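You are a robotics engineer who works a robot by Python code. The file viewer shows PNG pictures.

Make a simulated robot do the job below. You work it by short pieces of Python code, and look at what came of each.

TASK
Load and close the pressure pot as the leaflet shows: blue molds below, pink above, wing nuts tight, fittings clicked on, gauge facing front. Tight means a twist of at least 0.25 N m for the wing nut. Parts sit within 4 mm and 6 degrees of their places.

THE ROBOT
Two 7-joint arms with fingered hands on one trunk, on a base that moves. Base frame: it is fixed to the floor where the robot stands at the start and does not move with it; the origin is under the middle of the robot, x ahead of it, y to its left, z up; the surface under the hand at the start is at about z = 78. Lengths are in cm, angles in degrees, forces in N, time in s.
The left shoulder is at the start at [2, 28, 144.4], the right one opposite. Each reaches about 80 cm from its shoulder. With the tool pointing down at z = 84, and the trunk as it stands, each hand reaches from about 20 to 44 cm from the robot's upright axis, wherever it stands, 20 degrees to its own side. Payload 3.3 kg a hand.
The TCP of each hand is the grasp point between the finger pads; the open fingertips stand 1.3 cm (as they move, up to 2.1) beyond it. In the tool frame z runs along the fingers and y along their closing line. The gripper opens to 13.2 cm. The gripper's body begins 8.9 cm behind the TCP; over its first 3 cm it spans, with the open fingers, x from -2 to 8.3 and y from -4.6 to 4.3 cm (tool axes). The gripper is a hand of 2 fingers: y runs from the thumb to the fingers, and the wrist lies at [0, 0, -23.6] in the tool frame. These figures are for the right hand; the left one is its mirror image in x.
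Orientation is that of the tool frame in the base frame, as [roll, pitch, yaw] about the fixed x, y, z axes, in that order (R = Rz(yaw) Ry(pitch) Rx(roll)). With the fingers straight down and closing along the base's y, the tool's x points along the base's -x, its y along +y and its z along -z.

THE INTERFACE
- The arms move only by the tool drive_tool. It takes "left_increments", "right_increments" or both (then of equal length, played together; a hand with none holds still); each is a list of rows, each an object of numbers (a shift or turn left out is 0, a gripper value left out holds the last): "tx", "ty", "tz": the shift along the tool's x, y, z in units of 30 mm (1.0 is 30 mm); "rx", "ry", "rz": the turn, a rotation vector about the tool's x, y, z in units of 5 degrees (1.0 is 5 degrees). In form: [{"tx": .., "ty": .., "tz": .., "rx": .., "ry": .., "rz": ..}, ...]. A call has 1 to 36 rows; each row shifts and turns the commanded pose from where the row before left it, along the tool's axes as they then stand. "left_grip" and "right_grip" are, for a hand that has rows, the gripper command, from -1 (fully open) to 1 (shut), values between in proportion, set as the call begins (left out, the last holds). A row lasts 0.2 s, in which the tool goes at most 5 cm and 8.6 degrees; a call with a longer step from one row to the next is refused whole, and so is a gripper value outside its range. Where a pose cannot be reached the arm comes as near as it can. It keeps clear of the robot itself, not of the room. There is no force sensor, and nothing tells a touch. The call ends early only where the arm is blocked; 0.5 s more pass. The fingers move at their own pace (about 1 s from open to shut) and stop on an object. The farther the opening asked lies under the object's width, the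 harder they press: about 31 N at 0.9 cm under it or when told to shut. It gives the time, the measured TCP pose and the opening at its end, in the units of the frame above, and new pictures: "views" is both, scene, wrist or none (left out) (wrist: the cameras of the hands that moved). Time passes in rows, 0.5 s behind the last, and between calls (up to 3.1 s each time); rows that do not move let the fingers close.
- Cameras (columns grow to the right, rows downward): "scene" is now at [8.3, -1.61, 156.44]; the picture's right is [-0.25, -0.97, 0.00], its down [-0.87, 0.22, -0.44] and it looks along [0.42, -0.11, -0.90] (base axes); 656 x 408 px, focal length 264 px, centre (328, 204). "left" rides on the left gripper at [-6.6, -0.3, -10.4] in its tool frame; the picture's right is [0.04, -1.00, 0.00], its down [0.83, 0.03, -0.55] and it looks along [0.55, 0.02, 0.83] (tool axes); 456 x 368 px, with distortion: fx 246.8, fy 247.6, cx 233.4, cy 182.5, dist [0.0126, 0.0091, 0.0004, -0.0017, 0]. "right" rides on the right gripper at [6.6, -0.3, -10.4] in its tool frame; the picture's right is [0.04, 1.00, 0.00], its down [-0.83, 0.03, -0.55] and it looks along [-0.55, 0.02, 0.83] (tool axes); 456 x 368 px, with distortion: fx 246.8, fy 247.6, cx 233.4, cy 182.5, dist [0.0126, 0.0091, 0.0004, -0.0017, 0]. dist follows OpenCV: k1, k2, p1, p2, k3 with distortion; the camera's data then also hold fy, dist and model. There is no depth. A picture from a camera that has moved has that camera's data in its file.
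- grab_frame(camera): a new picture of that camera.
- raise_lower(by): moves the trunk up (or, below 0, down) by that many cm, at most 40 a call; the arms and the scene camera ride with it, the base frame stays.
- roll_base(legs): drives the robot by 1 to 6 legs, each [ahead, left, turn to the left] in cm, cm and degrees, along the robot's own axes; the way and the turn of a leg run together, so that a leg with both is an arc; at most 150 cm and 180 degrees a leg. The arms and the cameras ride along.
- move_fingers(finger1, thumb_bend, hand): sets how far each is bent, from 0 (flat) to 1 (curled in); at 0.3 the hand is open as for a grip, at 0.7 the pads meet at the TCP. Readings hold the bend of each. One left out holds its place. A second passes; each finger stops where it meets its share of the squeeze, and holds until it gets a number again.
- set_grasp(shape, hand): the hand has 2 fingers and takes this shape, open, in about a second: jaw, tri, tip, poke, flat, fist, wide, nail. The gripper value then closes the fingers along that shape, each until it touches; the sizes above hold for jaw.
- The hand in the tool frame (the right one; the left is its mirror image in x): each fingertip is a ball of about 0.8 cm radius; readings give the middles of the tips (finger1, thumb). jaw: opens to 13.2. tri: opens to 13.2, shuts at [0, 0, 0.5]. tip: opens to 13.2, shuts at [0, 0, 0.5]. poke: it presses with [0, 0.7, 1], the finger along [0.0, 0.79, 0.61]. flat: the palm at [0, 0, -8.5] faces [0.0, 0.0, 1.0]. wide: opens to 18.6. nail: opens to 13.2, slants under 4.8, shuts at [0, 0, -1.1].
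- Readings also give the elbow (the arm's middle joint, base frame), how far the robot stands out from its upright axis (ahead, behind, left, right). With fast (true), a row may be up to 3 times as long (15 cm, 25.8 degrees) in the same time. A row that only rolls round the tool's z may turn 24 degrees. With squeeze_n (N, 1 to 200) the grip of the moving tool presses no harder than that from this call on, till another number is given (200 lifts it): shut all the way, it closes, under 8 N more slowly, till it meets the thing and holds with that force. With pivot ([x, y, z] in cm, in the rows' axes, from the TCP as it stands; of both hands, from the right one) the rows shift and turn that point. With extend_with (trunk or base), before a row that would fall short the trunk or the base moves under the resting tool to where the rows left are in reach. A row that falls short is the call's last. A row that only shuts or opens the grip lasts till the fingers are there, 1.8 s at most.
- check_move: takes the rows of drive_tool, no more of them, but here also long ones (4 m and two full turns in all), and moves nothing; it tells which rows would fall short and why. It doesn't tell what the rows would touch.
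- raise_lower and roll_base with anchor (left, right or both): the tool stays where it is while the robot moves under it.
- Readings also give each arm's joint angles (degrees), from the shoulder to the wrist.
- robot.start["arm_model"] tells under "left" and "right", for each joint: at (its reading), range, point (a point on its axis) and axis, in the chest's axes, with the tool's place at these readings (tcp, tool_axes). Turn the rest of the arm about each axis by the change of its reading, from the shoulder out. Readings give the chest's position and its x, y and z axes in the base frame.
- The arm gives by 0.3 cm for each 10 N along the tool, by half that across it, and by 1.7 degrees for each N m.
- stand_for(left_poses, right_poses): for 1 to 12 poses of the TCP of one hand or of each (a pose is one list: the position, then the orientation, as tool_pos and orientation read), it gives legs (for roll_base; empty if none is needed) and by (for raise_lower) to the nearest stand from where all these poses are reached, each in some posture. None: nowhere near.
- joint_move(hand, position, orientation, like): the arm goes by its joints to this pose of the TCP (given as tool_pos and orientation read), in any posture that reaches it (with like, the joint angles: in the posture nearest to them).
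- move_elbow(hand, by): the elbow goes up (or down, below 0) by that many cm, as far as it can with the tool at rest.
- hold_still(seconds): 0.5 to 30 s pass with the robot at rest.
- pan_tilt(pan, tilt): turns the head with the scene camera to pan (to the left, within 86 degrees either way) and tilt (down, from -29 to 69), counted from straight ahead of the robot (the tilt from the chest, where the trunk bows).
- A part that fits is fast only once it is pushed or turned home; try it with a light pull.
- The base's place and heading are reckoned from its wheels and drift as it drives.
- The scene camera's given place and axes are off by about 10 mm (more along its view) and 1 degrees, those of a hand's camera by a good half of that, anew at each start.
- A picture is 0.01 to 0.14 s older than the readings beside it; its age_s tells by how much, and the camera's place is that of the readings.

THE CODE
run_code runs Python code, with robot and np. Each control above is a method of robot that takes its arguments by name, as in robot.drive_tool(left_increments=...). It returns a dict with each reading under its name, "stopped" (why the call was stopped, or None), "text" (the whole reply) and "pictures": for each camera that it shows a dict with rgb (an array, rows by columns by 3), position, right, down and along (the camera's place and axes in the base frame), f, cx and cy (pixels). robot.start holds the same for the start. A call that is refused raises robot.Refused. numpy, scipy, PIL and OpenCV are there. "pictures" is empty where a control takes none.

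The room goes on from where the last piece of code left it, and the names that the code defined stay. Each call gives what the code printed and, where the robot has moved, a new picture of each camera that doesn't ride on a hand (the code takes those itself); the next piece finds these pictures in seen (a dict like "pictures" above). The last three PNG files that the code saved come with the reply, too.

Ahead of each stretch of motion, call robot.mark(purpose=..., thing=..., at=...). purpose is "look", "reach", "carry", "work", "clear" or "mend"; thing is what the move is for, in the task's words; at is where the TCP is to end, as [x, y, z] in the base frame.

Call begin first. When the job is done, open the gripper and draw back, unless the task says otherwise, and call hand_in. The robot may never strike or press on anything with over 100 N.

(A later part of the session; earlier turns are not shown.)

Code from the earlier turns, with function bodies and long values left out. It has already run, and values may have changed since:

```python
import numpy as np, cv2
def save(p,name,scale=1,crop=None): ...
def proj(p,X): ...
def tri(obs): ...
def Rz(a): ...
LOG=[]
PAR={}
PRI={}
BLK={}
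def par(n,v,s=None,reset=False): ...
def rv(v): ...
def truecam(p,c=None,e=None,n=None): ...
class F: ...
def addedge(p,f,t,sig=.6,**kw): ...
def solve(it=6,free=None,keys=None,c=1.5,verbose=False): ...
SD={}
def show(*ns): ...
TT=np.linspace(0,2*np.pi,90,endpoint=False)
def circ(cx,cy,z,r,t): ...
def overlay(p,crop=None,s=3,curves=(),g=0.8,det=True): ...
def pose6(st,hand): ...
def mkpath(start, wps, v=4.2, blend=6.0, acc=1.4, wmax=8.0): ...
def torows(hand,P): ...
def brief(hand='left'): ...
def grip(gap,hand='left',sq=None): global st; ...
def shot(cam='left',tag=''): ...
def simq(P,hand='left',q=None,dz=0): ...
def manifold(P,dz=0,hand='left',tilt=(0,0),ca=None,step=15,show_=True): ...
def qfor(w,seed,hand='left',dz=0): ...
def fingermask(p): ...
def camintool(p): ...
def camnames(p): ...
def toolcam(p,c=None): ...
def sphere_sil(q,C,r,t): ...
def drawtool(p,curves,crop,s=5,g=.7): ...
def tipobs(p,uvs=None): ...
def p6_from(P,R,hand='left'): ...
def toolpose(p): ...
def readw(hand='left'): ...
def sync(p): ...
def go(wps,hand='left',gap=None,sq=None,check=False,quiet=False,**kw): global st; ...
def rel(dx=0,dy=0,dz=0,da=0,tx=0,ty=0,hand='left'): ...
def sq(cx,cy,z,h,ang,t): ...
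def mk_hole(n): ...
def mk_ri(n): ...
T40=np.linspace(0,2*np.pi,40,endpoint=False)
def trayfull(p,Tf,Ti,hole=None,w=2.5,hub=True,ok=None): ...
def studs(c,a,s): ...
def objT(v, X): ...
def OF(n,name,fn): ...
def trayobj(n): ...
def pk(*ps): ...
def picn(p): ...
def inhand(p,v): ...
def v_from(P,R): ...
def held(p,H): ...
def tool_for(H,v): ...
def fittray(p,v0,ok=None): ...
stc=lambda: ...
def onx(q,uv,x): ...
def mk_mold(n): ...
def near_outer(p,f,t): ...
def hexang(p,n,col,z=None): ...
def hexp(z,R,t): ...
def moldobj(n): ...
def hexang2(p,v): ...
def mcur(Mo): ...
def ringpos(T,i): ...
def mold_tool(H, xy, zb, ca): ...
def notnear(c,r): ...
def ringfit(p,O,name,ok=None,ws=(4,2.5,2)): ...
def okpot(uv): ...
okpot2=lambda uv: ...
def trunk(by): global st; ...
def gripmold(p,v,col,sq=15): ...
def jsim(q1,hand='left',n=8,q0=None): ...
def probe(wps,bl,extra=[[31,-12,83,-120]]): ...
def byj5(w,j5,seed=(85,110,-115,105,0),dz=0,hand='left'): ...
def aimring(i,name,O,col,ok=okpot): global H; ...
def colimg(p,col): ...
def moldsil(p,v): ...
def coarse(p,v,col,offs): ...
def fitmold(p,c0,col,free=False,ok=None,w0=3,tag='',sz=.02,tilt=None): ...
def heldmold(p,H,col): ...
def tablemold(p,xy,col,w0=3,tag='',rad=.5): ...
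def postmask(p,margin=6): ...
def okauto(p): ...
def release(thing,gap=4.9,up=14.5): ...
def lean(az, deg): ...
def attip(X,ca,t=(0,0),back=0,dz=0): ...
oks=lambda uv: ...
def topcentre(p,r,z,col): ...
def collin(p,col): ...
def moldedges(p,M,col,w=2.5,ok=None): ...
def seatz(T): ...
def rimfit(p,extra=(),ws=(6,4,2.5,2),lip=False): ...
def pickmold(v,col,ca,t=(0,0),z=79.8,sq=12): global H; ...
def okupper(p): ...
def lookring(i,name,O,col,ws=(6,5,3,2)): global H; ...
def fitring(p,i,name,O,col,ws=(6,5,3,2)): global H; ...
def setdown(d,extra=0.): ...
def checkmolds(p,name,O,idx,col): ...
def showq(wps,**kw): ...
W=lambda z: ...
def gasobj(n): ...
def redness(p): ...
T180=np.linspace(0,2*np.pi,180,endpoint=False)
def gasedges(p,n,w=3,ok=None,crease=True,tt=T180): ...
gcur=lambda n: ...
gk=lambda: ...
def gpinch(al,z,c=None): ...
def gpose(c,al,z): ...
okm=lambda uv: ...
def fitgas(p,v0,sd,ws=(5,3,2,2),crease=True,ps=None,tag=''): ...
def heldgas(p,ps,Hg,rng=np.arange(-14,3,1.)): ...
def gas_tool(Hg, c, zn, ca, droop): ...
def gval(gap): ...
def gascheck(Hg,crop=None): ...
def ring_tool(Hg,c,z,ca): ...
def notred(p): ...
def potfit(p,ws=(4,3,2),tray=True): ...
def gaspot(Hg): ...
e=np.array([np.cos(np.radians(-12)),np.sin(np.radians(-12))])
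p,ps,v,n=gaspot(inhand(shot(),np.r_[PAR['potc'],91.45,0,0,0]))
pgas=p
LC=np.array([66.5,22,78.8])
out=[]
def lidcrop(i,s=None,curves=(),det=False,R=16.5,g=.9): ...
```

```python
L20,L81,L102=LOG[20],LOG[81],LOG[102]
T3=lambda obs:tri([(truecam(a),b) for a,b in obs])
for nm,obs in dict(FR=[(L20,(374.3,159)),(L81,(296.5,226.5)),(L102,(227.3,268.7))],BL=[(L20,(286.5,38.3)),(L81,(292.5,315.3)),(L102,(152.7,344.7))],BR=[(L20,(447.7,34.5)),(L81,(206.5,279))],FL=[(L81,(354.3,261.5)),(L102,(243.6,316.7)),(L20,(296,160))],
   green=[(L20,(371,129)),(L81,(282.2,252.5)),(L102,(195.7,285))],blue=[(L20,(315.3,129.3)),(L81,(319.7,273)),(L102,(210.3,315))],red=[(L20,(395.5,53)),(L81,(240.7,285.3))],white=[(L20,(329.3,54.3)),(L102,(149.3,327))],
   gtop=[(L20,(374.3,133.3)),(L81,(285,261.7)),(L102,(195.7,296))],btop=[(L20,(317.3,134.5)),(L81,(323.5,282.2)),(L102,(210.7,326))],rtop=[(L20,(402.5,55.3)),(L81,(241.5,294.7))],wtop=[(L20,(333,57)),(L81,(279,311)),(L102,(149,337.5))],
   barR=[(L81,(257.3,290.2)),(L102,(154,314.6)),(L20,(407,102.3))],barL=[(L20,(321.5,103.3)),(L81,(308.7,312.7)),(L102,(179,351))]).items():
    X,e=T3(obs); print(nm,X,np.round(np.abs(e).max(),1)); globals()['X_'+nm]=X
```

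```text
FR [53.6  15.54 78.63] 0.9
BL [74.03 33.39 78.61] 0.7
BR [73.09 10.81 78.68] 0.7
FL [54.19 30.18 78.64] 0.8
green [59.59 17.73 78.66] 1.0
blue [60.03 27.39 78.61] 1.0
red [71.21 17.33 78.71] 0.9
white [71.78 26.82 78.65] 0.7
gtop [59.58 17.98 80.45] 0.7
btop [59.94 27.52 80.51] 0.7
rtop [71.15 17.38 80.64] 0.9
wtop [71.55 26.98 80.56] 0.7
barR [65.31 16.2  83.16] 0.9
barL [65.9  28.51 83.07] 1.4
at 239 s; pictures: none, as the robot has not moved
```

```python
cL=(X_barR+X_barL)/2; yaw=np.degrees(np.arctan2(*(X_FL-X_FR)[1::-1]))-90; print(cL,yaw)
par('lid',[cL[0],cL[1],78.66,yaw,0,0],[1,1,.2,3,.01,.01],reset=True)
Rl=Rz(yaw); loc=lambda X:(X-np.r_[cL[:2],78.66])@Rl
for nm in 'FR FL BR BL green blue red white gtop barR barL'.split(): print(nm,loc(globals()['X_'+nm]))
par('Lhole',[13.78,55.1,148,.48],[.3,1,1,.2],reset=True); par('Lrim',[12.2,.6],[.5,.3],reset=True)
par('Lplug',[5.8,4.8,1.75,1.9],[.5,.5,.3,.3],reset=True); par('Lbar',[4.45,.85,6.15,5.],[.5,.3,.5,.5],reset=True)
PLG={'white':(1,1),'red':(1,-1),'blue':(-1,1),'green':(-1,-1)}
def holec(h,k):
    a=np.radians({'BL':h[1],'BR':-h[1],'FL':h[2],'FR':-h[2]}[k]); return h[0]*np.cos(a),h[0]*np.sin(a)
def lidobj(n):
    D={}
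    for k in('BL','BR','FL','FR'):
        D['h'+k]=F(n+'h'+k,[n,'Lhole'],lambda t,v,h,k=k:objT(v,circ(*holec(h,k),0,h[3],t)))
    for k,(sx,sy) in PLG.items():
        D[k]=F(n+k,[n,'Lplug'],lambda t,v,g,sx=sx,sy=sy:objT(v,circ(sx*g[0],sy*g[1],0.02,g[2],t)))
    D['rim']=F(n+'rim',[n,'Lrim'],lambda t,v,r:objT(v,circ(0,0,0,r[0],t)))
    D['rimb']=F(n+'rimb',[n,'Lrim'],lambda t,v,r:objT(v,circ(0,0,-r[1],r[0],t)))
    return D
def barsil(n,p,side):
    cam=truecam(p)['position']
    def fn(t,v,b):
        c=(cam-v[:3])@(rv(np.radians([v[4],v[5],0.]))@Rz(v[3])); d=np.array([c[0],c[2]-b[0]]); a=np.arctan2(d[1],d[0])+side*np.arccos(b[1]/np.linalg.norm(d)); t=np.asarray(t,float)
        return objT(v,np.stack([b[1]*np.cos(a)+0*t,t,b[0]+b[1]*np.sin(a)+0*t],-1))
    return F(n+'bar%d'%side,[n,'Lbar'],fn)
def lidlug(t):
    h=PAR['Lhole']; a=np.degrees(t); d=np.min([np.abs((a-x+180)%360-180) for x in(h[1],-h[1],h[2],-h[2])],0); return t[d>11]
def handmask(p):
    if p['cam']=='scene': return np.zeros(p['rgb'].shape[:2],bool)
    P,R=toolpose(p); q=truecam(p); m=np.zeros(p['rgb'].shape[:2],np.uint8); fm=fingermask(p)
    return cv2.dilate(fm,np.ones((5,5),np.uint8))>0
def barmask(p,n):
    q=truecam(p); b=PAR['Lbar']; v=PAR[n]; m=np.zeros(p['rgb'].shape[:2],np.uint8)
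    def hull(X):
        X=objT(v,X)
        if (((X-q['position'])@q['along'])>1).all(): cv2.fillConvexPoly(m,cv2.convexHull(np.round(proj(q,X)).astype(np.int32)),1)
    for y0 in np.arange(-b[2],b[2]-.1,b[2]/3):
        hull(np.concatenate([np.stack([b[1]*np.cos(T40),y+0*T40,b[0]+b[1]*np.sin(T40)],1) for y in(y0,y0+b[2]/3)]))
    for s in(-1,1): hull(np.r_[circ(0,s*b[3],0,.6,T40),circ(0,s*b[3],b[0],.6,T40)])
    g=PAR['Lplug']
    for sx,sy in PLG.values(): hull(np.r_[circ(sx*g[0],sy*g[1],0,.95,T40),circ(sx*g[0],sy*g[1],.6,.95,T40),circ(sx*g[0],sy*g[1],g[3],.42,T40)])
    return cv2.dilate(m,np.ones((5,5),np.uint8))>0
def lidedges(p,n,w=2,ok=None,bar=True,holes=True,rim=True):
    D=lidobj(n); q=truecam(p); bm=barmask(p,n); ix=lambda m,uv:m[np.clip(uv[:,1],0,m.shape[0]-1).astype(int),np.clip(uv[:,0],0,m.shape[1]-1).astype(int)]
    o0=(lambda uv:np.ones(len(uv),bool)) if ok is None else ok; o=lambda uv:o0(uv)&~ix(bm,uv)
    fr=lambda f,t:t[((f(t)-q['position'])@q['along'])>2]
    for k,ch in (('red',[1,-1,0]),('green',[-1,1,0]),('blue',[-1,0,1]),('white',[.33,.33,.33])):
        addedge(p,D[k],fr(D[k],T40),w=w,thr=6,pol=-1,chan=ch,ok=o,sig=.5)
    if holes:
        for k in('BL','BR','FL','FR'): addedge(p,D['h'+k],fr(D['h'+k],T40[::2]),w=min(w,2),thr=12,pol=1,ok=o,sig=.5)
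    if rim:
        t=fr(D['rim'],lidlug(T180)); X=D['rim'](t); nr=X-PAR[n][:3]; face=((q['position']-X)*nr).sum(1)/np.linalg.norm(nr,axis=1)/np.linalg.norm(q['position']-X,axis=1)
        addedge(p,D['rim'],t[face<-.05],w=w,thr=5,pol=0,ok=o,sig=.7)
        addedge(p,F(n+'rimc',D['rim'].names,D['rim'].fn),t[face>.4],w=min(w,1.5),thr=10,pol=-1,ok=o,sig=.8)
        addedge(p,D['rimb'],t[face>.4],w=min(w,1.5),thr=10,pol=1,ok=o,sig=.8)
    if bar:
        for s in(-1,1):
            f=barsil(n,p,s); addedge(p,f,fr(f,np.linspace(-5.4,5.4,30)),w=w,thr=12,pol=0,ok=o0,sig=.6)
def lidcur(n,p=None):
    D=lidobj(n); c=[D[k](T40) for k in D if not k.startswith('rim')]+[D['rim'](T180)]
    g=PAR['Lplug']; c+=[objT(PAR[n],circ(sx*g[0],sy*g[1],g[3],.35,T40[::4])) for sx,sy in PLG.values()]
    b=PAR['Lbar']; c+=[objT(PAR[n],np.stack([b[1]*np.cos(T40),y+0*T40,b[0]+b[1]*np.sin(T40)],1)) for y in(-b[2],b[2])]
    if p is not None: c+=[barsil(n,p,s)(np.linspace(-6,6,25)) for s in(-1,1)]
    return c
lp=[LOG[i] for i in (20,21,30,69,70,76,77,81,102)]
lk=lambda:[k for k in BLK if k[1].startswith('lid') and k[2]=='e']
for pp in lp: PRI[picn(pp)]=(np.zeros(6),np.array([.12,.12,.12,.1,.1,.1]))
for w,fr_ in ((3,0),(3,1),(2,1),(1.5,1)):
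    for pp in lp: lidedges(pp,'lid',w)
    solve(3,free=['lid','Lplug','Lbar']+(['Lhole','Lrim']+[picn(pp) for pp in lp] if fr_ else []),keys=lk()+[k for k in pk(LOG[30],L81,L102) if k[1] in('rimo','lipi')])
show('lid','L')
save(lidcrop(20,curves=lidcur('lid',L20),det=True),'a.png'); save(lidcrop(81,curves=lidcur('lid',L81),det=True),'b.png'); save(lidcrop(69,curves=lidcur('lid',LOG[69]),det=True),'c.png')
```

```text
[65.6  22.36 83.11] -2.3321841290818384
FR [-11.72  -7.3   -0.03]
FL [-11.72   7.36  -0.02]
BR [  7.95 -11.23   0.02]
BL [ 7.97 11.37 -0.05]
green [-5.82 -4.86 -0.  ]
blue [-5.77  4.8  -0.05]
red [ 5.81 -4.79  0.05]
white [ 5.99  4.71 -0.01]
gtop [-5.84 -4.62  1.79]
barR [-0.04 -6.16  4.5 ]
barL [0.04 6.16 4.41]
lidFR        [53.58 15.6  78.75] +- [0.05 0.06 0.08]
lidFL        [54.17 30.14 78.82] +- [0.08 0.22 0.25]
lidBR        [72.89 10.71 78.88] +- [0.24 0.15 0.28]
lid          [65.56 22.37 78.72 -2.39  0.   -0.  ] +- [0.04 0.04 0.05 0.04 0.01 0.01]
Lhole        [ 13.81  55.02 148.01   0.46] +- [0.02 0.04 0.05 0.  ]
Lrim         [12.2   0.76] +- [0.02 0.01]
Lplug        [5.8  4.8  1.85 1.9 ] +- [0.01 0.01 0.   0.3 ]
Lbar         [4.43 0.89 6.15 5.  ] +- [0.01 0.01 0.5  0.5 ]
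at 239 s; pictures: a.png, b.png, c.png
```

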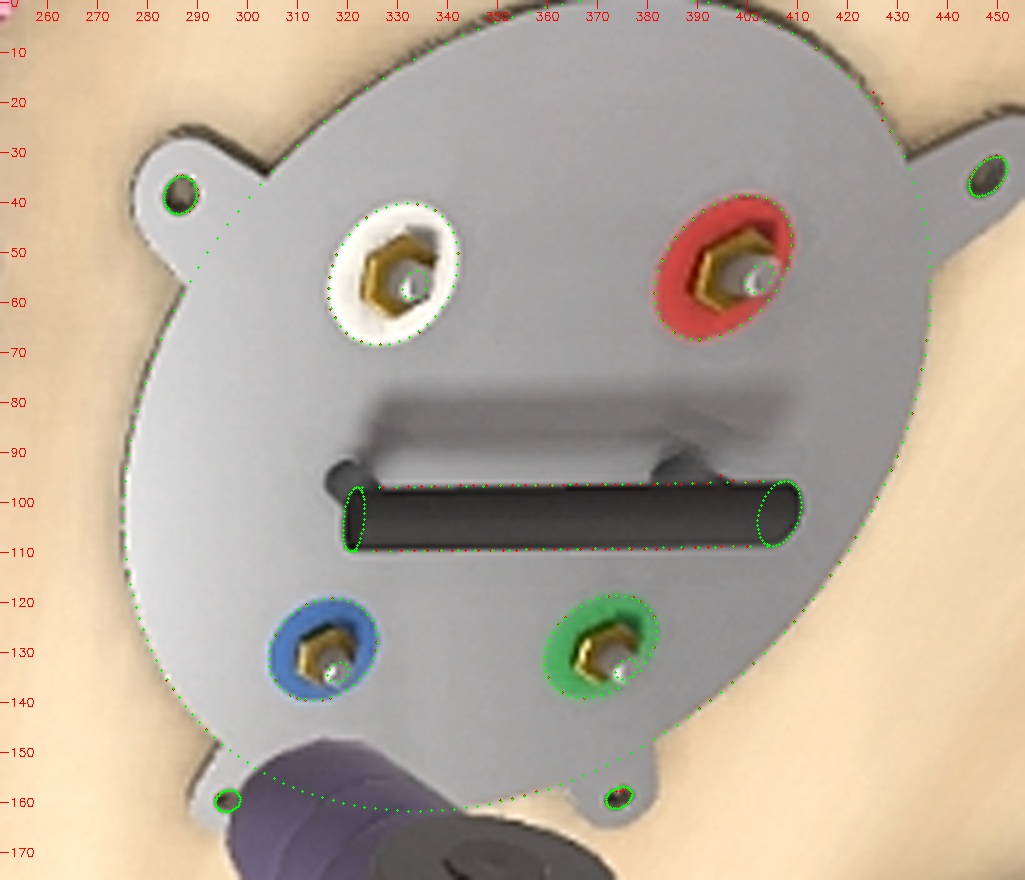

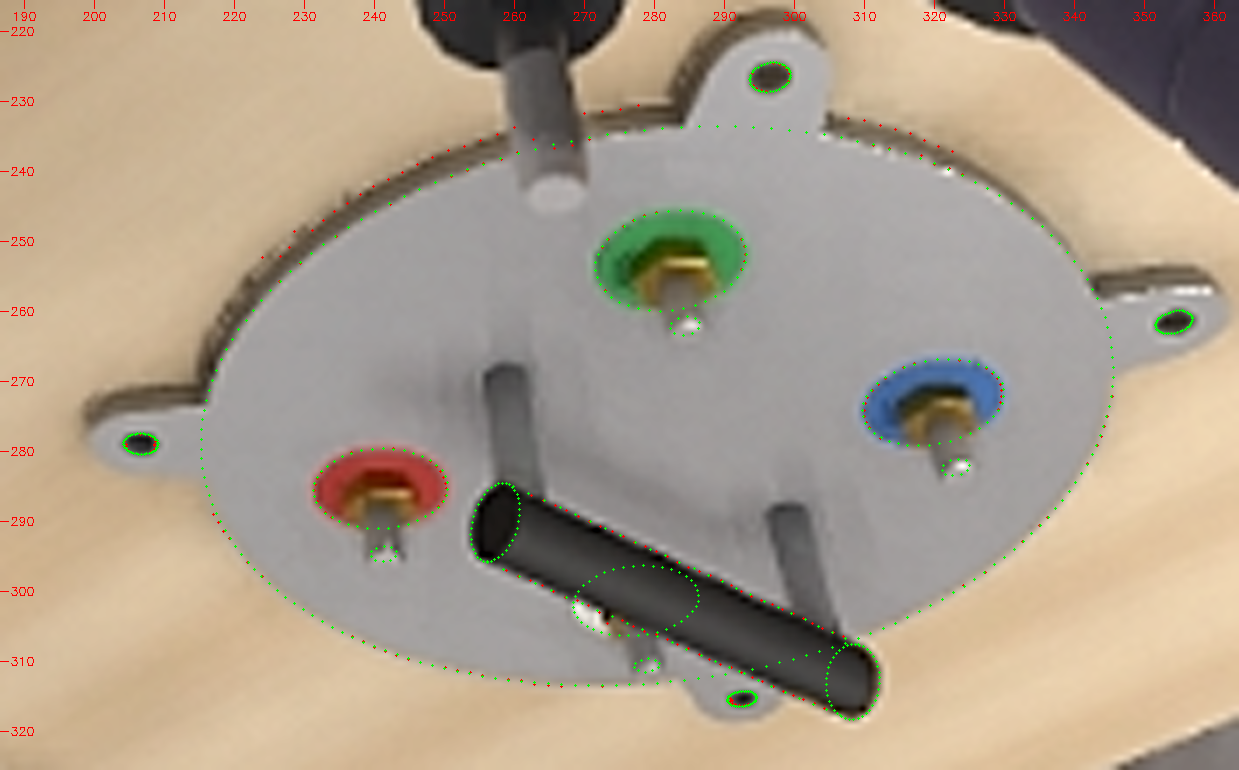

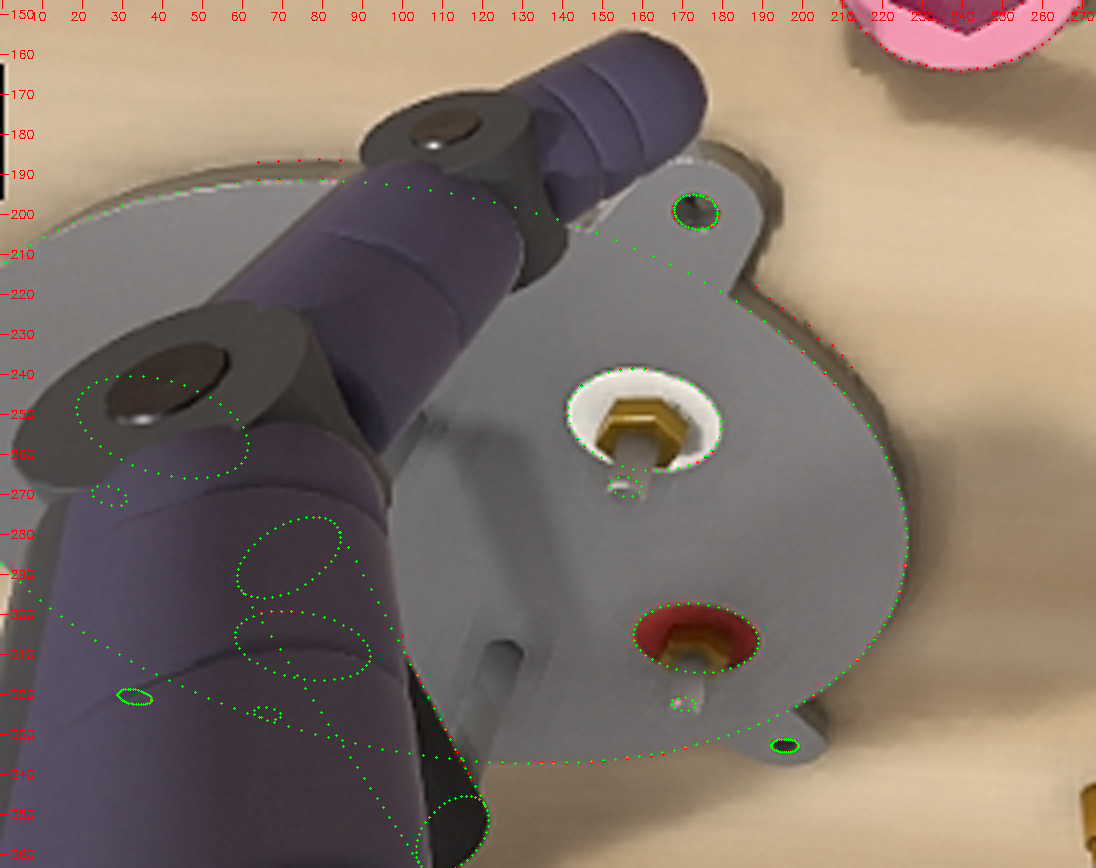

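```python
S4=studs(PAR['potc'],PAR['pota'],PAR['stud']); print(S4)
tiles=[];info=[]
for pp in LOG:
    if pp['cam']!='left' or pp['epoch']<1: continue
    q=truecam(pp); fm=fingermask(pp)
    for i,S in enumerate(S4):
        d=np.linalg.norm(S-q['position']); 
        if (S-q['position'])@q['along']<3 or d>21: continue
        uv=proj(q,S)
        if 12<uv[0]<444 and 12<uv[1]<358 and not fm[int(uv[1]),int(uv[0])]: info.append((pp['id'],i,round(d,1),np.round(uv)))
print(info)
```

```text
[[ 46.6    1.11  94.37]
 [ 42.03 -21.03  94.37]
 [ 26.63   1.14  94.37]
 [ 23.68 -13.16  94.37]]
[(6, 0, np.float64(20.1), array([229., 103.])), (14, 2, np.float64(19.4), array([ 38., 321.])), (14, 3, np.float64(20.9), array([274., 357.])), (19, 2, np.float64(18.8), array([290., 249.])), (30, 0, np.float64(18.1), array([268., 250.])), (36, 3, np.float64(18.6), array([196., 248.])), (44, 1, np.float64(18.3), array([207., 243.])), (48, 1, np.float64(18.5), array([206., 252.])), (68, 1, np.float64(19.4), array([207., 228.])), (75, 3, np.float64(18.8), array([197., 246.])), (81, 0, np.float64(19.0), array([266., 243.])), (83, 1, np.float64(14.6), array([122., 131.])), (102, 0, np.float64(20.3), array([280., 309.])), (118, 0, np.float64(20.6), array([123., 333.])), (120, 0, np.float64(20.2), array([123., 350.])), (122, 0, np.float64(20.2), array([121., 354.])), (124, 0, np.float64(20.2), array([121., 353.])), (126, 0, np.float64(20.3), array([147., 338.])), (127, 0, np.float64(20.1), array([145., 340.]))]
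at 239 s; pictures: none, as the robot has not moved
```

```python
tiles=[]
for pid,i in ((83,1),(44,1),(68,1),(81,0),(30,0),(102,0),(127,0),(75,3),(36,3),(19,2)):
    pp=LOG[pid]; q=truecam(pp); uv=proj(q,S4[i]); c=(uv[0]-14,uv[1]-28,uv[0]+14,uv[1]+12)
    im=overlay(pp,c,9,curves=[circ(*S4[i],.39,T40[::2])],g=.8,det=False); im=cv2.resize(im,(252,360)); cv2.putText(im,'%d/%d'%(pid,i),(100,350),0,.6,(0,255,255),2); tiles.append(im)
save(np.vstack([np.hstack(tiles[:5]),np.hstack(tiles[5:])]),'a.png')
```

```text
at 239 s; pictures: a.png
```

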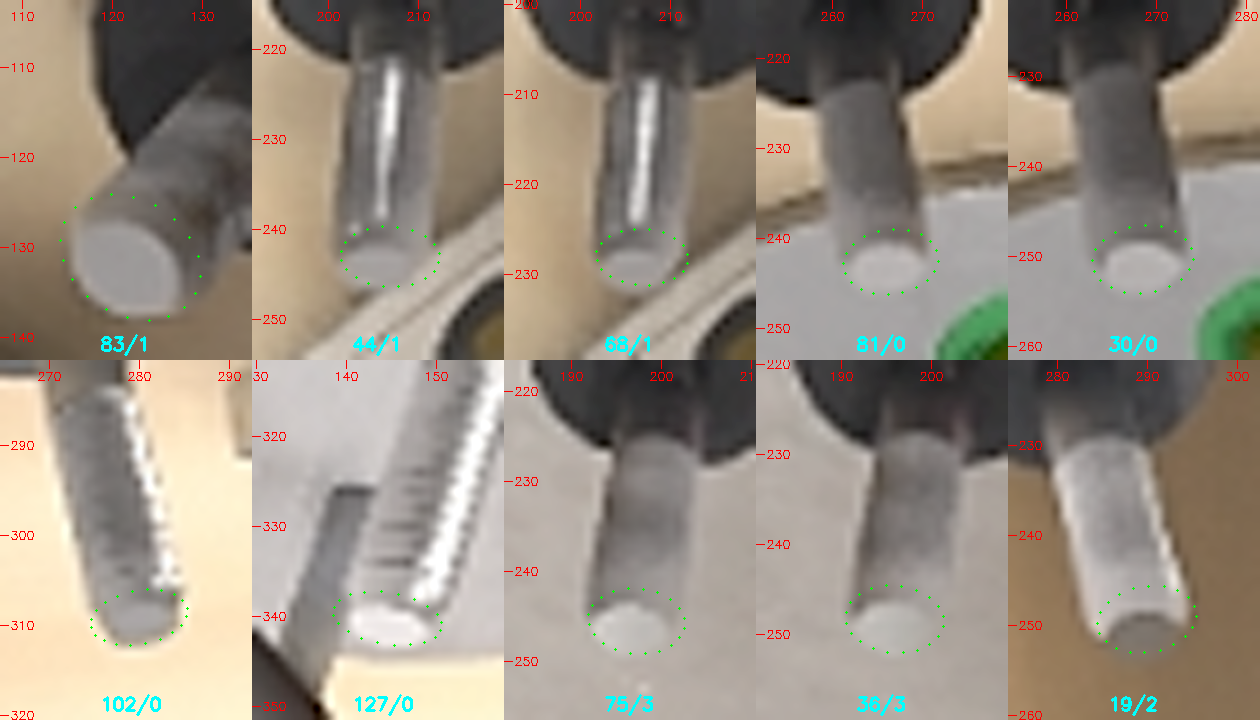

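```python
par('studr',[.29,.39],[.05,.05],reset=True)
def studtop(i): return F('stop%d'%i,['potc','pota','stud','studr'],lambda t,c,a,s,r:circ(*studs(c,a,s)[i],r[0],t))
def studsil(i,p,side):
    cam=truecam(p)['position']
    def fn(t,c,a,s,r):
        S=studs(c,a,s)[i]; d=cam[:2]-S[:2]; an=np.arctan2(d[1],d[0])+side*np.arccos(r[1]/np.linalg.norm(d)); t=np.asarray(t,float)
        return np.stack([S[0]+r[1]*np.cos(an)+0*t,S[1]+r[1]*np.sin(an)+0*t,S[2]-t],-1)
    return F('ssil%d_%d'%(i,side),['potc','pota','stud','studr'],fn)
def studedges(p,i,w=1.5,L=1.8):
    addedge(p,studtop(i),T40[::2],w=w,thr=6,pol=0,sig=.6)
    for s in(-1,1): addedge(p,studsil(i,p,s),np.linspace(.3,L,10),w=w,thr=8,pol=0,sig=.6)
obs=((83,1),(44,1),(48,1),(68,1),(81,0),(30,0),(102,0),(127,0),(75,3),(36,3),(19,2))
sp=[LOG[a] for a,b in obs]
old={k:PAR[k].copy() for k in('potc','pota','stud')}
PRI['stud']=(np.array([94.37,13.8,55,148.]),np.array([.3,.015,.03,.03]))
for pp in sp: PRI[picn(pp)]=(np.zeros(6),np.array([.12,.12,.12,.1,.1,.1]))
rimfit(LOG[102],lip=True)
for w in (2,1.5,1.2):
    for a,b in obs: studedges(LOG[a],b,w)
    ks=[k for k in pk(*sp) if k[1] in('rimo','lipi') or k[1].startswith(('stop','ssil'))]
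    solve(4,free=['pota','stud','studr']+[picn(pp) for pp in sp],keys=ks)
show('pota','stud','potc'); print(old)
for k in ks:
    r=BLK[k][1](*[PAR[n] for n in BLK[k][0]])*BLK[k][2]; print(k[:2],len(r),'%.2f %.2f'%(np.median(np.abs(r)),np.median(r)),end=' | ')
S4=studs(PAR['potc'],PAR['pota'],PAR['stud']); print(S4)
tiles=[]
for pid,i in ((83,1),(44,1),(68,1),(81,0),(30,0),(102,0),(127,0),(75,3),(36,3),(19,2)):
    pp=LOG[pid]; q=truecam(pp); uv=proj(q,S4[i]); c=(uv[0]-14,uv[1]-28,uv[0]+14,uv[1]+12)
    im=overlay(pp,c,9,curves=[studtop(i)(T40[::2])]+[studsil(i,pp,s)(np.linspace(.2,2,10)) for s in(-1,1)],g=.8,det=False); im=cv2.resize(im,(252,360)); cv2.putText(im,'%d/%d'%(pid,i),(100,350),0,.6,(0,255,255),2); tiles.append(im)
save(np.vstack([np.hstack(tiles[:5]),np.hstack(tiles[5:])]),'a.png')
```

```text
potc         [36.6  -8.37] +- [0.04 0.04]
pota         [-11.72] +- [0.08]
stud         [ 94.44  13.79  54.99 148.  ] +- [0.02 0.01 0.03 0.03]
studr        [0.29 0.38] +- [0. 0.]
{'potc': array([36.6 , -8.37]), 'pota': array([-11.65]), 'stud': array([ 94.37,  13.78,  55.12, 148.01])}
(83, 'rimo') 56 0.06 0.04 | (83, 'lipi') 94 0.09 -0.05 | (127, 'lipi') 60 0.07 0.02 | (102, 'rimo') 33 0.07 0.03 | (102, 'lipi') 28 1.17 -0.21 | (83, 'stop1') 20 0.12 -0.08 | (83, 'ssil1_-1') 9 0.45 -0.39 | (83, 'ssil1_1') 10 0.16 0.16 | (44, 'stop1') 20 0.11 0.03 | (44, 'ssil1_-1') 10 0.39 -0.20 | (44, 'ssil1_1') 10 0.12 0.11 | (48, 'stop1') 18 0.18 -0.10 | (48, 'ssil1_-1') 8 0.57 0.34 | (48, 'ssil1_1') 10 0.09 -0.04 | (68, 'stop1') 19 0.15 -0.07 | (68, 'ssil1_-1') 10 0.29 0.04 | (68, 'ssil1_1') 10 0.30 0.30 | (81, 'stop0') 20 0.07 0.04 | (81, 'ssil0_-1') 10 0.08 -0.08 | (81, 'ssil0_1') 9 0.11 0.09 | (30, 'stop0') 20 0.08 0.08 | (30, 'ssil0_-1') 10 0.07 0.01 | (30, 'ssil0_1') 9 0.20 0.01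 | (102, 'stop0') 18 0.19 -0.06 | (102, 'ssil0_-1') 10 1.35 1.35 | (102, 'ssil0_1') 10 0.23 -0.23 | (127, 'stop0') 20 0.14 0.03 | (127, 'ssil0_-1') 10 0.91 0.91 | (127, 'ssil0_1') 10 0.29 -0.29 | (75, 'stop3') 20 0.12 0.07 | (75, 'ssil3_-1') 10 0.19 0.01 | (75, 'ssil3_1') 10 0.08 0.05 | (36, 'stop3') 18 0.08 -0.03 | (36, 'ssil3_-1') 8 0.23 0.06 | (36, 'ssil3_1') 10 0.09 0.08 | (19, 'stop2') 17 0.11 0.05 | (19, 'ssil2_-1') 10 0.21 -0.21 | (19, 'ssil2_1') 10 0.31 0.31 | [[ 46.64   1.08  94.44]
 [ 42.05 -21.04  94.44]
 [ 26.63   1.16  94.44]
 [ 23.66 -13.15  94.44]]
at 239 s; pictures: a.png
```

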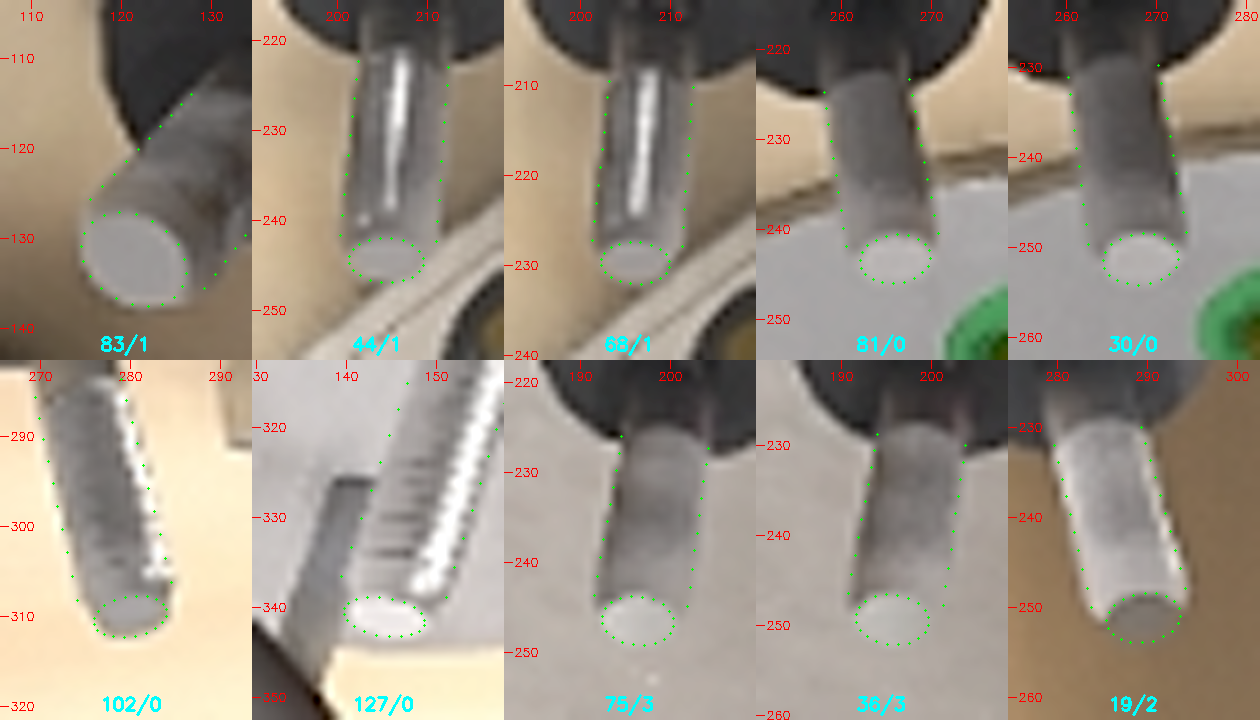

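```python
sync(pgas)
Lv=PAR['lid'].copy(); caL=Lv[3]+90; caP=PAR['pota'][0]+90
wps=[(rel(-.3,0,4,0,.6,1.4),2.5),[44,-6,99,-70,0,0],[60,6,96,15],[Lv[0],Lv[1],88,caL]]
P,Q=showq(wps); go(wps+[[Lv[0],Lv[1],82.3,caL]],check=True)
back=[[Lv[0],Lv[1],82.3,caL,0,0],[Lv[0],Lv[1],92,caL,0,0],[64,14,101,caL,0,0],[*PAR['potc'],101,caP,0,0],[*PAR['potc'],96,caP,0,0]]
P2=mkpath(P[-1],back); print(np.round(simq(P2,q=Q[-1][4:11])))
```

```text
sync: seen-cmd [ 0.02 -0.17  0.21  0.08  0.08  0.12]  read-cmd [ 0.1  -0.21  0.08  0.1   0.11 -0.08]
[[  38.   -9.   93. -102.   73.   42. -124.  121.  -56.  -35. -127.    0.    0.   55.   -8.  133.]
 [  38.   -9.   94. -102.   75.   43. -124.  123.  -58.  -34. -125.    0.    0.   55.   -8.  134.]
 [  38.   -9.   96. -100.   79.   45. -123.  128.  -61.  -32. -121.    0.    0.   56.   -8.  136.]
 [  40.   -8.   97.  -92.   81.   50. -123.  130.  -61.  -30. -116.    0.    0.   57.   -6.  137.]
 [  41.   -7.   98.  -84.   82.   55. -123.  132.  -61.  -30. -112.    0.    0.   59.   -4.  138.]
 [  43.   -7.   98.  -76.   83.   61. -124.  133.  -61.  -29. -109.    0.    0.   60.   -2.  138.]
 [  44.   -6.   99.  -69.   83.   66. -124.  133.  -60.  -28. -106.    0.    0.   61.    1.  139.]
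 [  46.   -5.   99.  -61.   83.   71. -124.  133.  -59.  -28. -104.    0.    0.   62.    3.  139.]
 [  47.   -4.   98.  -53.   83.   76. -125.  132.  -58.  -28. -102.    0.    0.   63.    5.  139.]
 [  49.   -2.   98.  -45.   82.   80. -125.  131.  -56.  -28. -100.    0.    0.   63.    8.  139.]
 [  50.   -1.   98.  -37.   82.   85. -126.  130.  -54.  -27.  -99.    0.    0.   63.   10.  139.]
 [  52.   -0.   98.  -29.   82.   89. -126.  128.  -52.  -26.  -97.    0.    0.   63.   12.  140.]
 [  53.    1.   97.  -21.   81.   93. -126.  126.  -51.  -24.  -95.    0.    0.   63.   14.  140.]
 [  55.    2.   97.  -13.   81.   96. -127.  124.  -49.  -23.  -92.    0.    0.   63.   16.  140.]
 [  56.    3.   97.   -5.   81.   99. -127.  122.  -48.  -21.  -89.    0.    0.   62.   17.  140.]
 [  58.    4.   96.    3.   81.  101. -128.  119.  -46.  -19.  -86.    0.    0.   62.   19.  141.]
 [  59.    5.   96.   10.   81.  104. -129.  116.  -45.  -17.  -83.    0.    0.   62.   20.  141.]
 [  60.    7.   96.   18.   81.  106. -131.  114.  -42.  -16.  -79.    0.    0.   61.   21.  141.]
 [  61.    9.   95.   26.   81.  107. -134.  111.  -39.  -14.  -75.    0.    0.   61.   21.  141.]
 [  61.   10.   94.   34.   82.  109. -138.  109.  -36.  -13.  -71.    0.    0.   61.   22.  141.]
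 [  62.   12.   93.   42.   84.  110. -142.  106.  -33.  -12.  -67.    0.    0.   60.   23.  140.]
 [  63.   14.   92.   50.   78.  107. -144.  103.  -25.   -9.  -60.    0.    0.   61.   22.  141.]
 [  63.   16.   91.   58.   66.  102. -144.  100.  -12.   -5.  -49.    0.    0.   62.   20.  141.]
 [  64.   17.   90.   66.   56.   97. -144.   97.   -2.   -3.  -38.    0.    0.   62.   18.  141.]
 [  65.   19.   90.   74.   46.   93. -144.   93.    8.   -1.  -27.    0.    0.   63.   16.  140.]
 [  65.   21.   89.   81.   38.   89. -144.   88.   16.    1.  -16.    0.    0.   63.   15.  138.]
 [  65.   22.   88.   86.   33.   86. -144.   85.   21.    1.   -9.    0.    0.   63.   15.  137.]
 [  66.   22.   88.   88.   31.   85. -144.   83.   23.    1.   -5.    0.    0.   62.   14.  137.]]
28 rows; every row is in reach
[[  66.   22.   88.   88.   31.   85. -144.   83.   23.    1.   -5.    0.    0.   62.   14.  137.]
 [  66.   22.   87.   88.   28.   81. -144.   80.   26.    1.   -2.    0.    0.   62.   14.  135.]
 [  66.   22.   85.   88.   23.   76. -143.   75.   28.    1.    2.    0.    0.   62.   13.  133.]
 [  66.   22.   89.   88.   29.   87. -140.   85.   21.    2.   -8.    0.    0.   63.   15.  138.]
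 [  65.   21.   93.   88.   30.   99. -129.   96.    8.    2.  -16.    0.    0.   62.   17.  143.]
 [  65.   19.   96.   88.   30.  107. -118.  104.   -3.    1.  -18.    0.    0.   62.   19.  146.]
 [  64.   16.   99.   87.   29.  113. -107.  112.  -13.   -2.  -17.    0.    0.   61.   19.  149.]
 [  62.   13.  101.   87.   29.  115.  -99.  119.  -21.   -6.  -13.    0.    0.   61.   20.  150.]
 [  59.   10.  101.   86.   29.  113.  -93.  126.  -27.  -12.   -7.    0.    0.   61.   19.  149.]
 [  56.    7.  101.   85.   30.  109.  -88.  132.  -35.  -19.    0.    0.    0.   62.   18.  148.]
 [  52.    5.  101.   84.   32.  102.  -81.  137.  -45.  -25.   11.    0.    0.   62.   16.  145.]
 [  49.    2.  101.   83.   35.   93.  -76.  140.  -59.  -28.   24.    0.    0.   63.   13.  141.]
 [  46.   -1.  101.   81.  101.   77. -144.  141.  -57.  -30.   37.    0.    0.   63.    6.  141.]
 [  43.   -3.  101.   80.   99.   60. -144.  141.  -53.  -30.   51.    0.    0.   60.   -2.  142.]
 [  40.   -6.  101.   79.   97.   47. -140.  140.  -54.  -29.   63.    0.    0.   57.   -8.  142.]
 [  37.   -8.   99.   78.   94.   39. -137.  135.  -53.  -28.   66.    0.    0.   54.  -11.  141.]
 [  37.   -8.   97.   78.   89.   37. -137.  130.  -51.  -29.   63.    0.    0.   53.  -11.  139.]
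 [  37.   -8.   96.   78.   87.   37. -137.  128.  -49.  -30.   61.    0.    0.   53.  -11.  138.]]
at 239 s; pictures: scene
```

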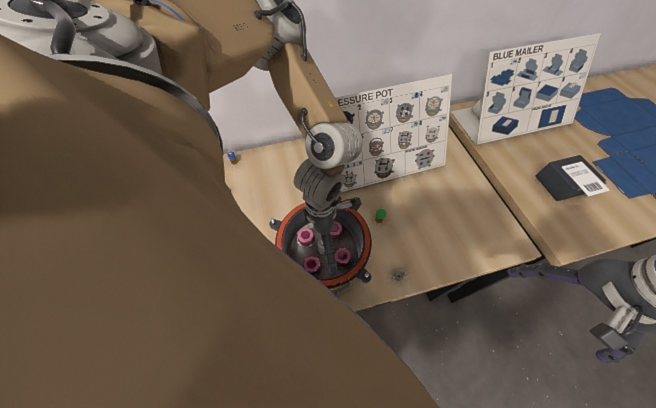

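```python
robot.mark(purpose='reach',thing='lid',at=[65.56,22.37,82.3])
go(wps,gap=4.2,sq=200)
p=shot(); psref=shot('scene')
def fitlid(p,v0,sd,ws=(5,3,2,1.5),ps=None,tag='',okp=None,oks=None,bar=True):
    n='ld%d%s'%(p['id'],tag); par(n,v0,sd,reset=True); pl=[p]+([ps] if ps is not None else [])
    for w in ws:
        lidedges(p,n,w,ok=okp,bar=bar)
        if ps is not None: lidedges(ps,n,min(w,2),ok=oks,bar=False)
        solve(3,free=[n],keys=[k for k in pk(*pl) if k[1].startswith(n)])
    return PAR[n].copy(),n
v,n=fitlid(p,Lv,[1,1,.3,2,.01,.01]); print(v,SD[n]); P_,R_=toolpose(p); print('tool',P_,'lid-tool',v[:3]-P_,'yaw diff',p6_from(P_,R_)[3]-90-v[3])
save(overlay(p,None,3,curves=lidcur(n,p)),'a.png')
```

```text
t=244.5 left [65.81 22.37 87.82 87.5  -0.11 -0.2 ] gap 4.25 tips [[0.03, 2.9, 0.45], [-0.04, -2.86, 0.47]] q [20.6, 85.0, -133.3, 83.4, 22.8, 1.0, -6.4] elbow [62.38, 14.73, 137.03] chest z 141.91 
   rows 27 read-cmd [ 0.2  -0.07 -0.18 -0.08 -0.11 -0.2 ]
[65.49 22.38 78.68 -2.39  0.    0.  ] [0.   0.   0.01 0.04 0.01 0.01]
tool [65.77 22.26 87.97] lid-tool [-0.27  0.12 -9.29] yaw diff -0.20560019161266485
at 245 s; pictures: scene, a.png
```

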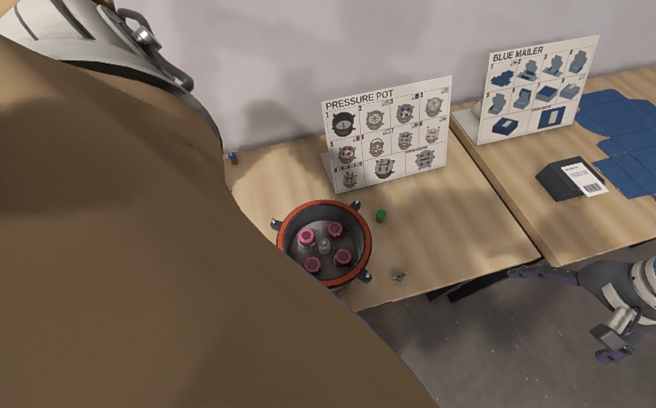

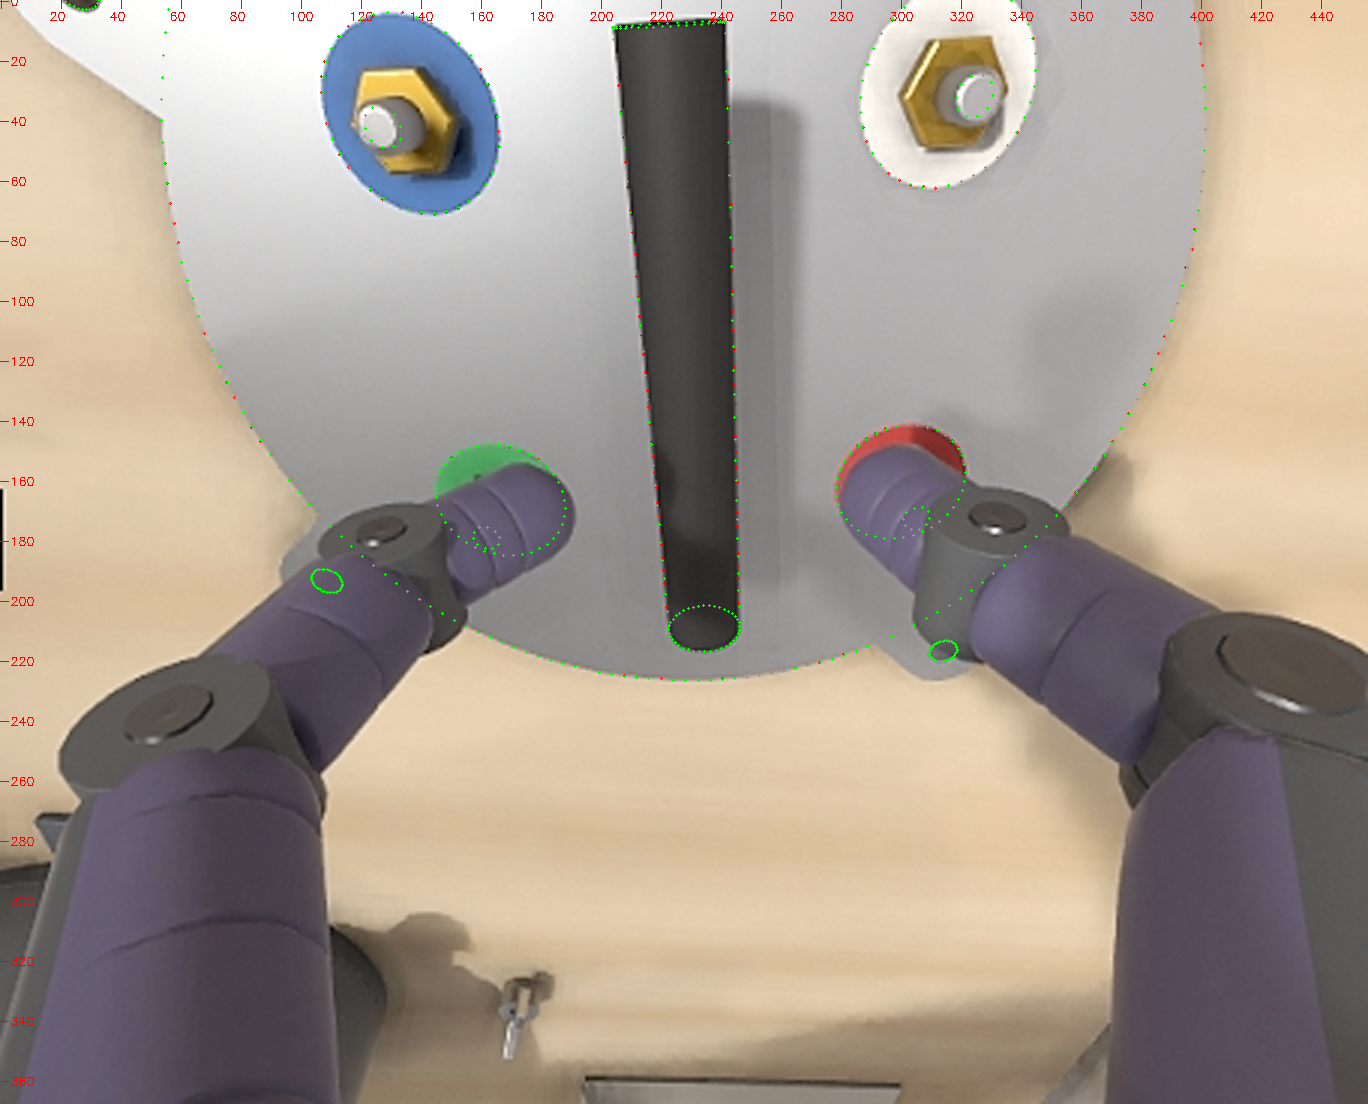

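```python
sync(p)
gp_=np.r_[v[0],v[1],v[2]+4.43-1.3+.47,v[3]+90,0,0]; print(gp_)
def carry_l(mid):
    return [gp_,gp_+[0,0,6,0,0,0]]+mid+[np.r_[PAR['potc'],101,caP,0,0],np.r_[PAR['potc'],96,caP,0,0]]
for mid in ([[63,13,101,86,0,0]],[[66,12,101,86,0,0],[58,-4,101,82,0,0]]):
    w=carry_l(mid); P=go(w,check=True,blend=[.01,3]+[6]*len(mid)+[1]); Q=simq(P); print(np.round(Q[::2]))
    for ex in ([[31,-12,95,-120]],[[24,-13,96,150]],[[27,1,96,0]]):
        probe(w,[.01,3]+[6]*len(mid)+[1],ex)
manifold([*PAR['potc'],101],ca=78)
```

```text
sync: seen-cmd [ 0.2  -0.11 -0.03 -0.2   0.01 -0.24]  read-cmd [ 0.2  -0.07 -0.18 -0.08 -0.11 -0.2 ]
[65.49 22.38 82.28 87.61  0.    0.  ]
18 rows; every row is in reach
[[  66.   22.   88.   87.   22.   86. -133.   84.   20.    1.   -7.    0.    0.   63.   15.  137.]
 [  66.   22.   84.   88.   16.   76. -132.   74.   25.    1.    0.    0.    0.   62.   14.  133.]
 [  65.   22.   88.   88.   21.   87. -129.   86.   19.    1.   -8.    0.    0.   63.   15.  138.]
 [  64.   17.   95.   87.   25.  104. -112.  105.   -3.   -2.  -17.    0.    0.   62.   18.  146.]
 [  61.   12.  100.   86.   25.  113.  -96.  121.  -20.   -8.  -12.    0.    0.   61.   19.  150.]
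 [  55.    6.  101.   84.   27.  107.  -83.  133.  -36.  -21.    2.    0.    0.   62.   17.  147.]
 [  48.    1.  101.   82.   34.   89.  -72.  141.  -64.  -29.   28.    0.    0.   63.   12.  140.]
 [  42.   -4.  101.   80.   99.   55. -144.  141.  -53.  -30.   55.    0.    0.   59.   -4.  142.]
 [  37.   -8.  100.   78.   94.   36. -137.  134.  -52.  -27.   67.    0.    0.   53.  -11.  142.]
 [  37.   -8.   96.   78.   87.   36. -138.  128.  -48.  -30.   61.    0.    0.   53.  -11.  139.]]
18 left hand would fall short: row 19 (row 19: joint 5, 7 at its end (1 is at the shoulder); short by 2.1 cm and 51.0 degrees; another posture of the arm reaches the last pose; with extend_with the robot looks for a place from which the rows are in reach)
18 every row is in reach
18 left hand would fall short: row 19 (row 19: the arm would meet the robot's body; short by 3.0 cm and 17.0 degrees; another posture of the arm reaches the last pose; with extend_with the robot looks for a place from which the rows are in reach)
20 rows; every row is in reach
[[  66.   22.   88.   87.   22.   86. -133.   84.   20.    1.   -7.    0.    0.   63.   15.  137.]
 [  66.   22.   84.   88.   16.   77. -132.   74.   25.    1.   -0.    0.    0.   62.   14.  133.]
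 [  66.   22.   88.   88.   20.   85. -130.   84.   20.    1.   -7.    0.    0.   63.   15.  137.]
 [  66.   17.   94.   87.   25.  102. -113.  100.   -2.    1.  -16.    0.    0.   62.   18.  145.]
 [  65.   12.  100.   86.   26.  111.  -95.  111.  -22.   -1.  -14.    0.    0.   61.   19.  149.]
 [  62.    4.  101.   84.   29.  107.  -79.  117.  -40.   -7.   -5.    0.    0.   62.   17.  147.]
 [  58.   -2.  101.   82.   35.   94.  -68.  120.  -59.  -13.    7.    0.    0.   63.   14.  142.]
 [  51.   -5.  101.   81.   40.   81.  -65.  128.  -75.  -21.   25.    0.    0.   63.    9.  137.]
 [  43.   -7.  101.   79.   63.   64.  -90.  135.  -81.  -25.   50.    0.    0.   61.    1.  135.]
 [  37.   -8.   99.   78.   68.   47. -100.  133.  -81.  -29.   65.    0.    0.   56.   -6.  133.]
 [  37.   -8.   96.   78.   63.   47. -102.  126.  -75.  -33.   57.    0.    0.   56.   -6.  131.]]
20 left hand would fall short: row 21 (row 21: joint 5, 7 at its end (1 is at the shoulder); short by 2.1 cm and 51.0 degrees; another posture of the arm reaches the last pose; with extend_with the robot looks for a place from which the rows are in reach)
20 every row is in reach
20 left hand would fall short: row 21 (row 21: the arm would meet the robot's body; short by 3.0 cm and 18.0 degrees; another posture of the arm reaches the last pose; with extend_with the robot looks for a place from which the rows are in reach)
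[np.float64(36.5974354099966), np.float64(-8.370017853010218), 101] 0 
 [[ 101   32 -145  137  -46  -25    9   52  -12  145]
 [  92   40 -130  137  -60  -25    9   54  -10  141]
 [  82   45 -115  136  -72  -26    9   56   -8  138]]
at 245 s; pictures: scene
```

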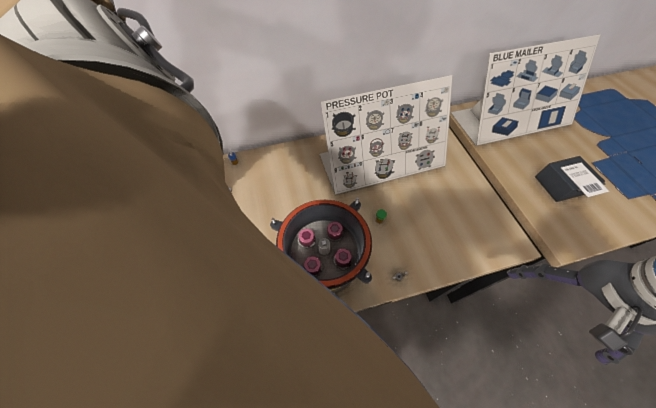

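```python
go([(gp_+[0,0,3,0,0,0],2),(gp_,1.2)],blend=1)
p=shot(); v,n=fitlid(p,v,[1,1,.3,2,.01,.01]); P_,R_=toolpose(p); print(v,'in hand',inhand(p,v)[0],'yaw diff',p6_from(P_,R_)[3]-90-v[3])
o=inhand(p,v)[0]; assert abs(o[0])<.25 and abs(o[1])<.45
grip(0,sq=200); st=robot.hold_still(seconds=.5); brief()
p=shot(); v,n=fitlid(p,v,[1,1,.5,2,2,2]); P_,R_=toolpose(p); Hl=inhand(p,v); print(v,'in hand',Hl[0],'yaw diff',p6_from(P_,R_)[3]-90-v[3])
save(overlay(p,None,3,curves=lidcur(n,p)),'a.png')
```

```text
t=245.9 left [65.42 22.41 82.3  87.3  -0.1  -0.1 ] gap 4.25 tips [[0.03, 2.9, 0.45], [-0.04, -2.86, 0.47]] q [7.4, 72.6, -124.1, 68.0, 25.4, 2.4, 1.1] elbow [60.87, 14.5, 131.09] chest z 141.99 
   rows 5 read-cmd [-0.12 -0.04  0.02 -0.28 -0.1  -0.1 ]
[65.56 22.39 78.75 -2.28  0.    0.01] in hand [-0.01 -0.05  3.55] yaw diff -0.3000815013658582
t=248.4 left [65.56 22.38 81.95 87.3  -0.1  -0.1 ] gap 0.05 tips [[0.0, 0.32, 0.32], [0.01, -0.62, 0.31]] q [7.3, 72.2, -124.0, 67.7, 25.3, 2.2, 1.2] elbow [60.72, 14.57, 130.79] chest z 141.88 
t=248.9 left [65.51 22.38 81.95 87.3  -0.11 -0.2 ] gap 0.0 tips [[0.0, 0.32, 0.32], [-0.03, -0.44, 0.25]] q [7.3, 72.1, -124.0, 67.8, 25.2, 2.0, 1.2] elbow [60.72, 14.57, 130.79] chest z 141.89 
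[65.17 22.29 78.85 -2.35  0.08  0.05] in hand [-0.03  0.22  3.22] yaw diff -0.25546822444747397
at 249 s; pictures: scene, a.png
```

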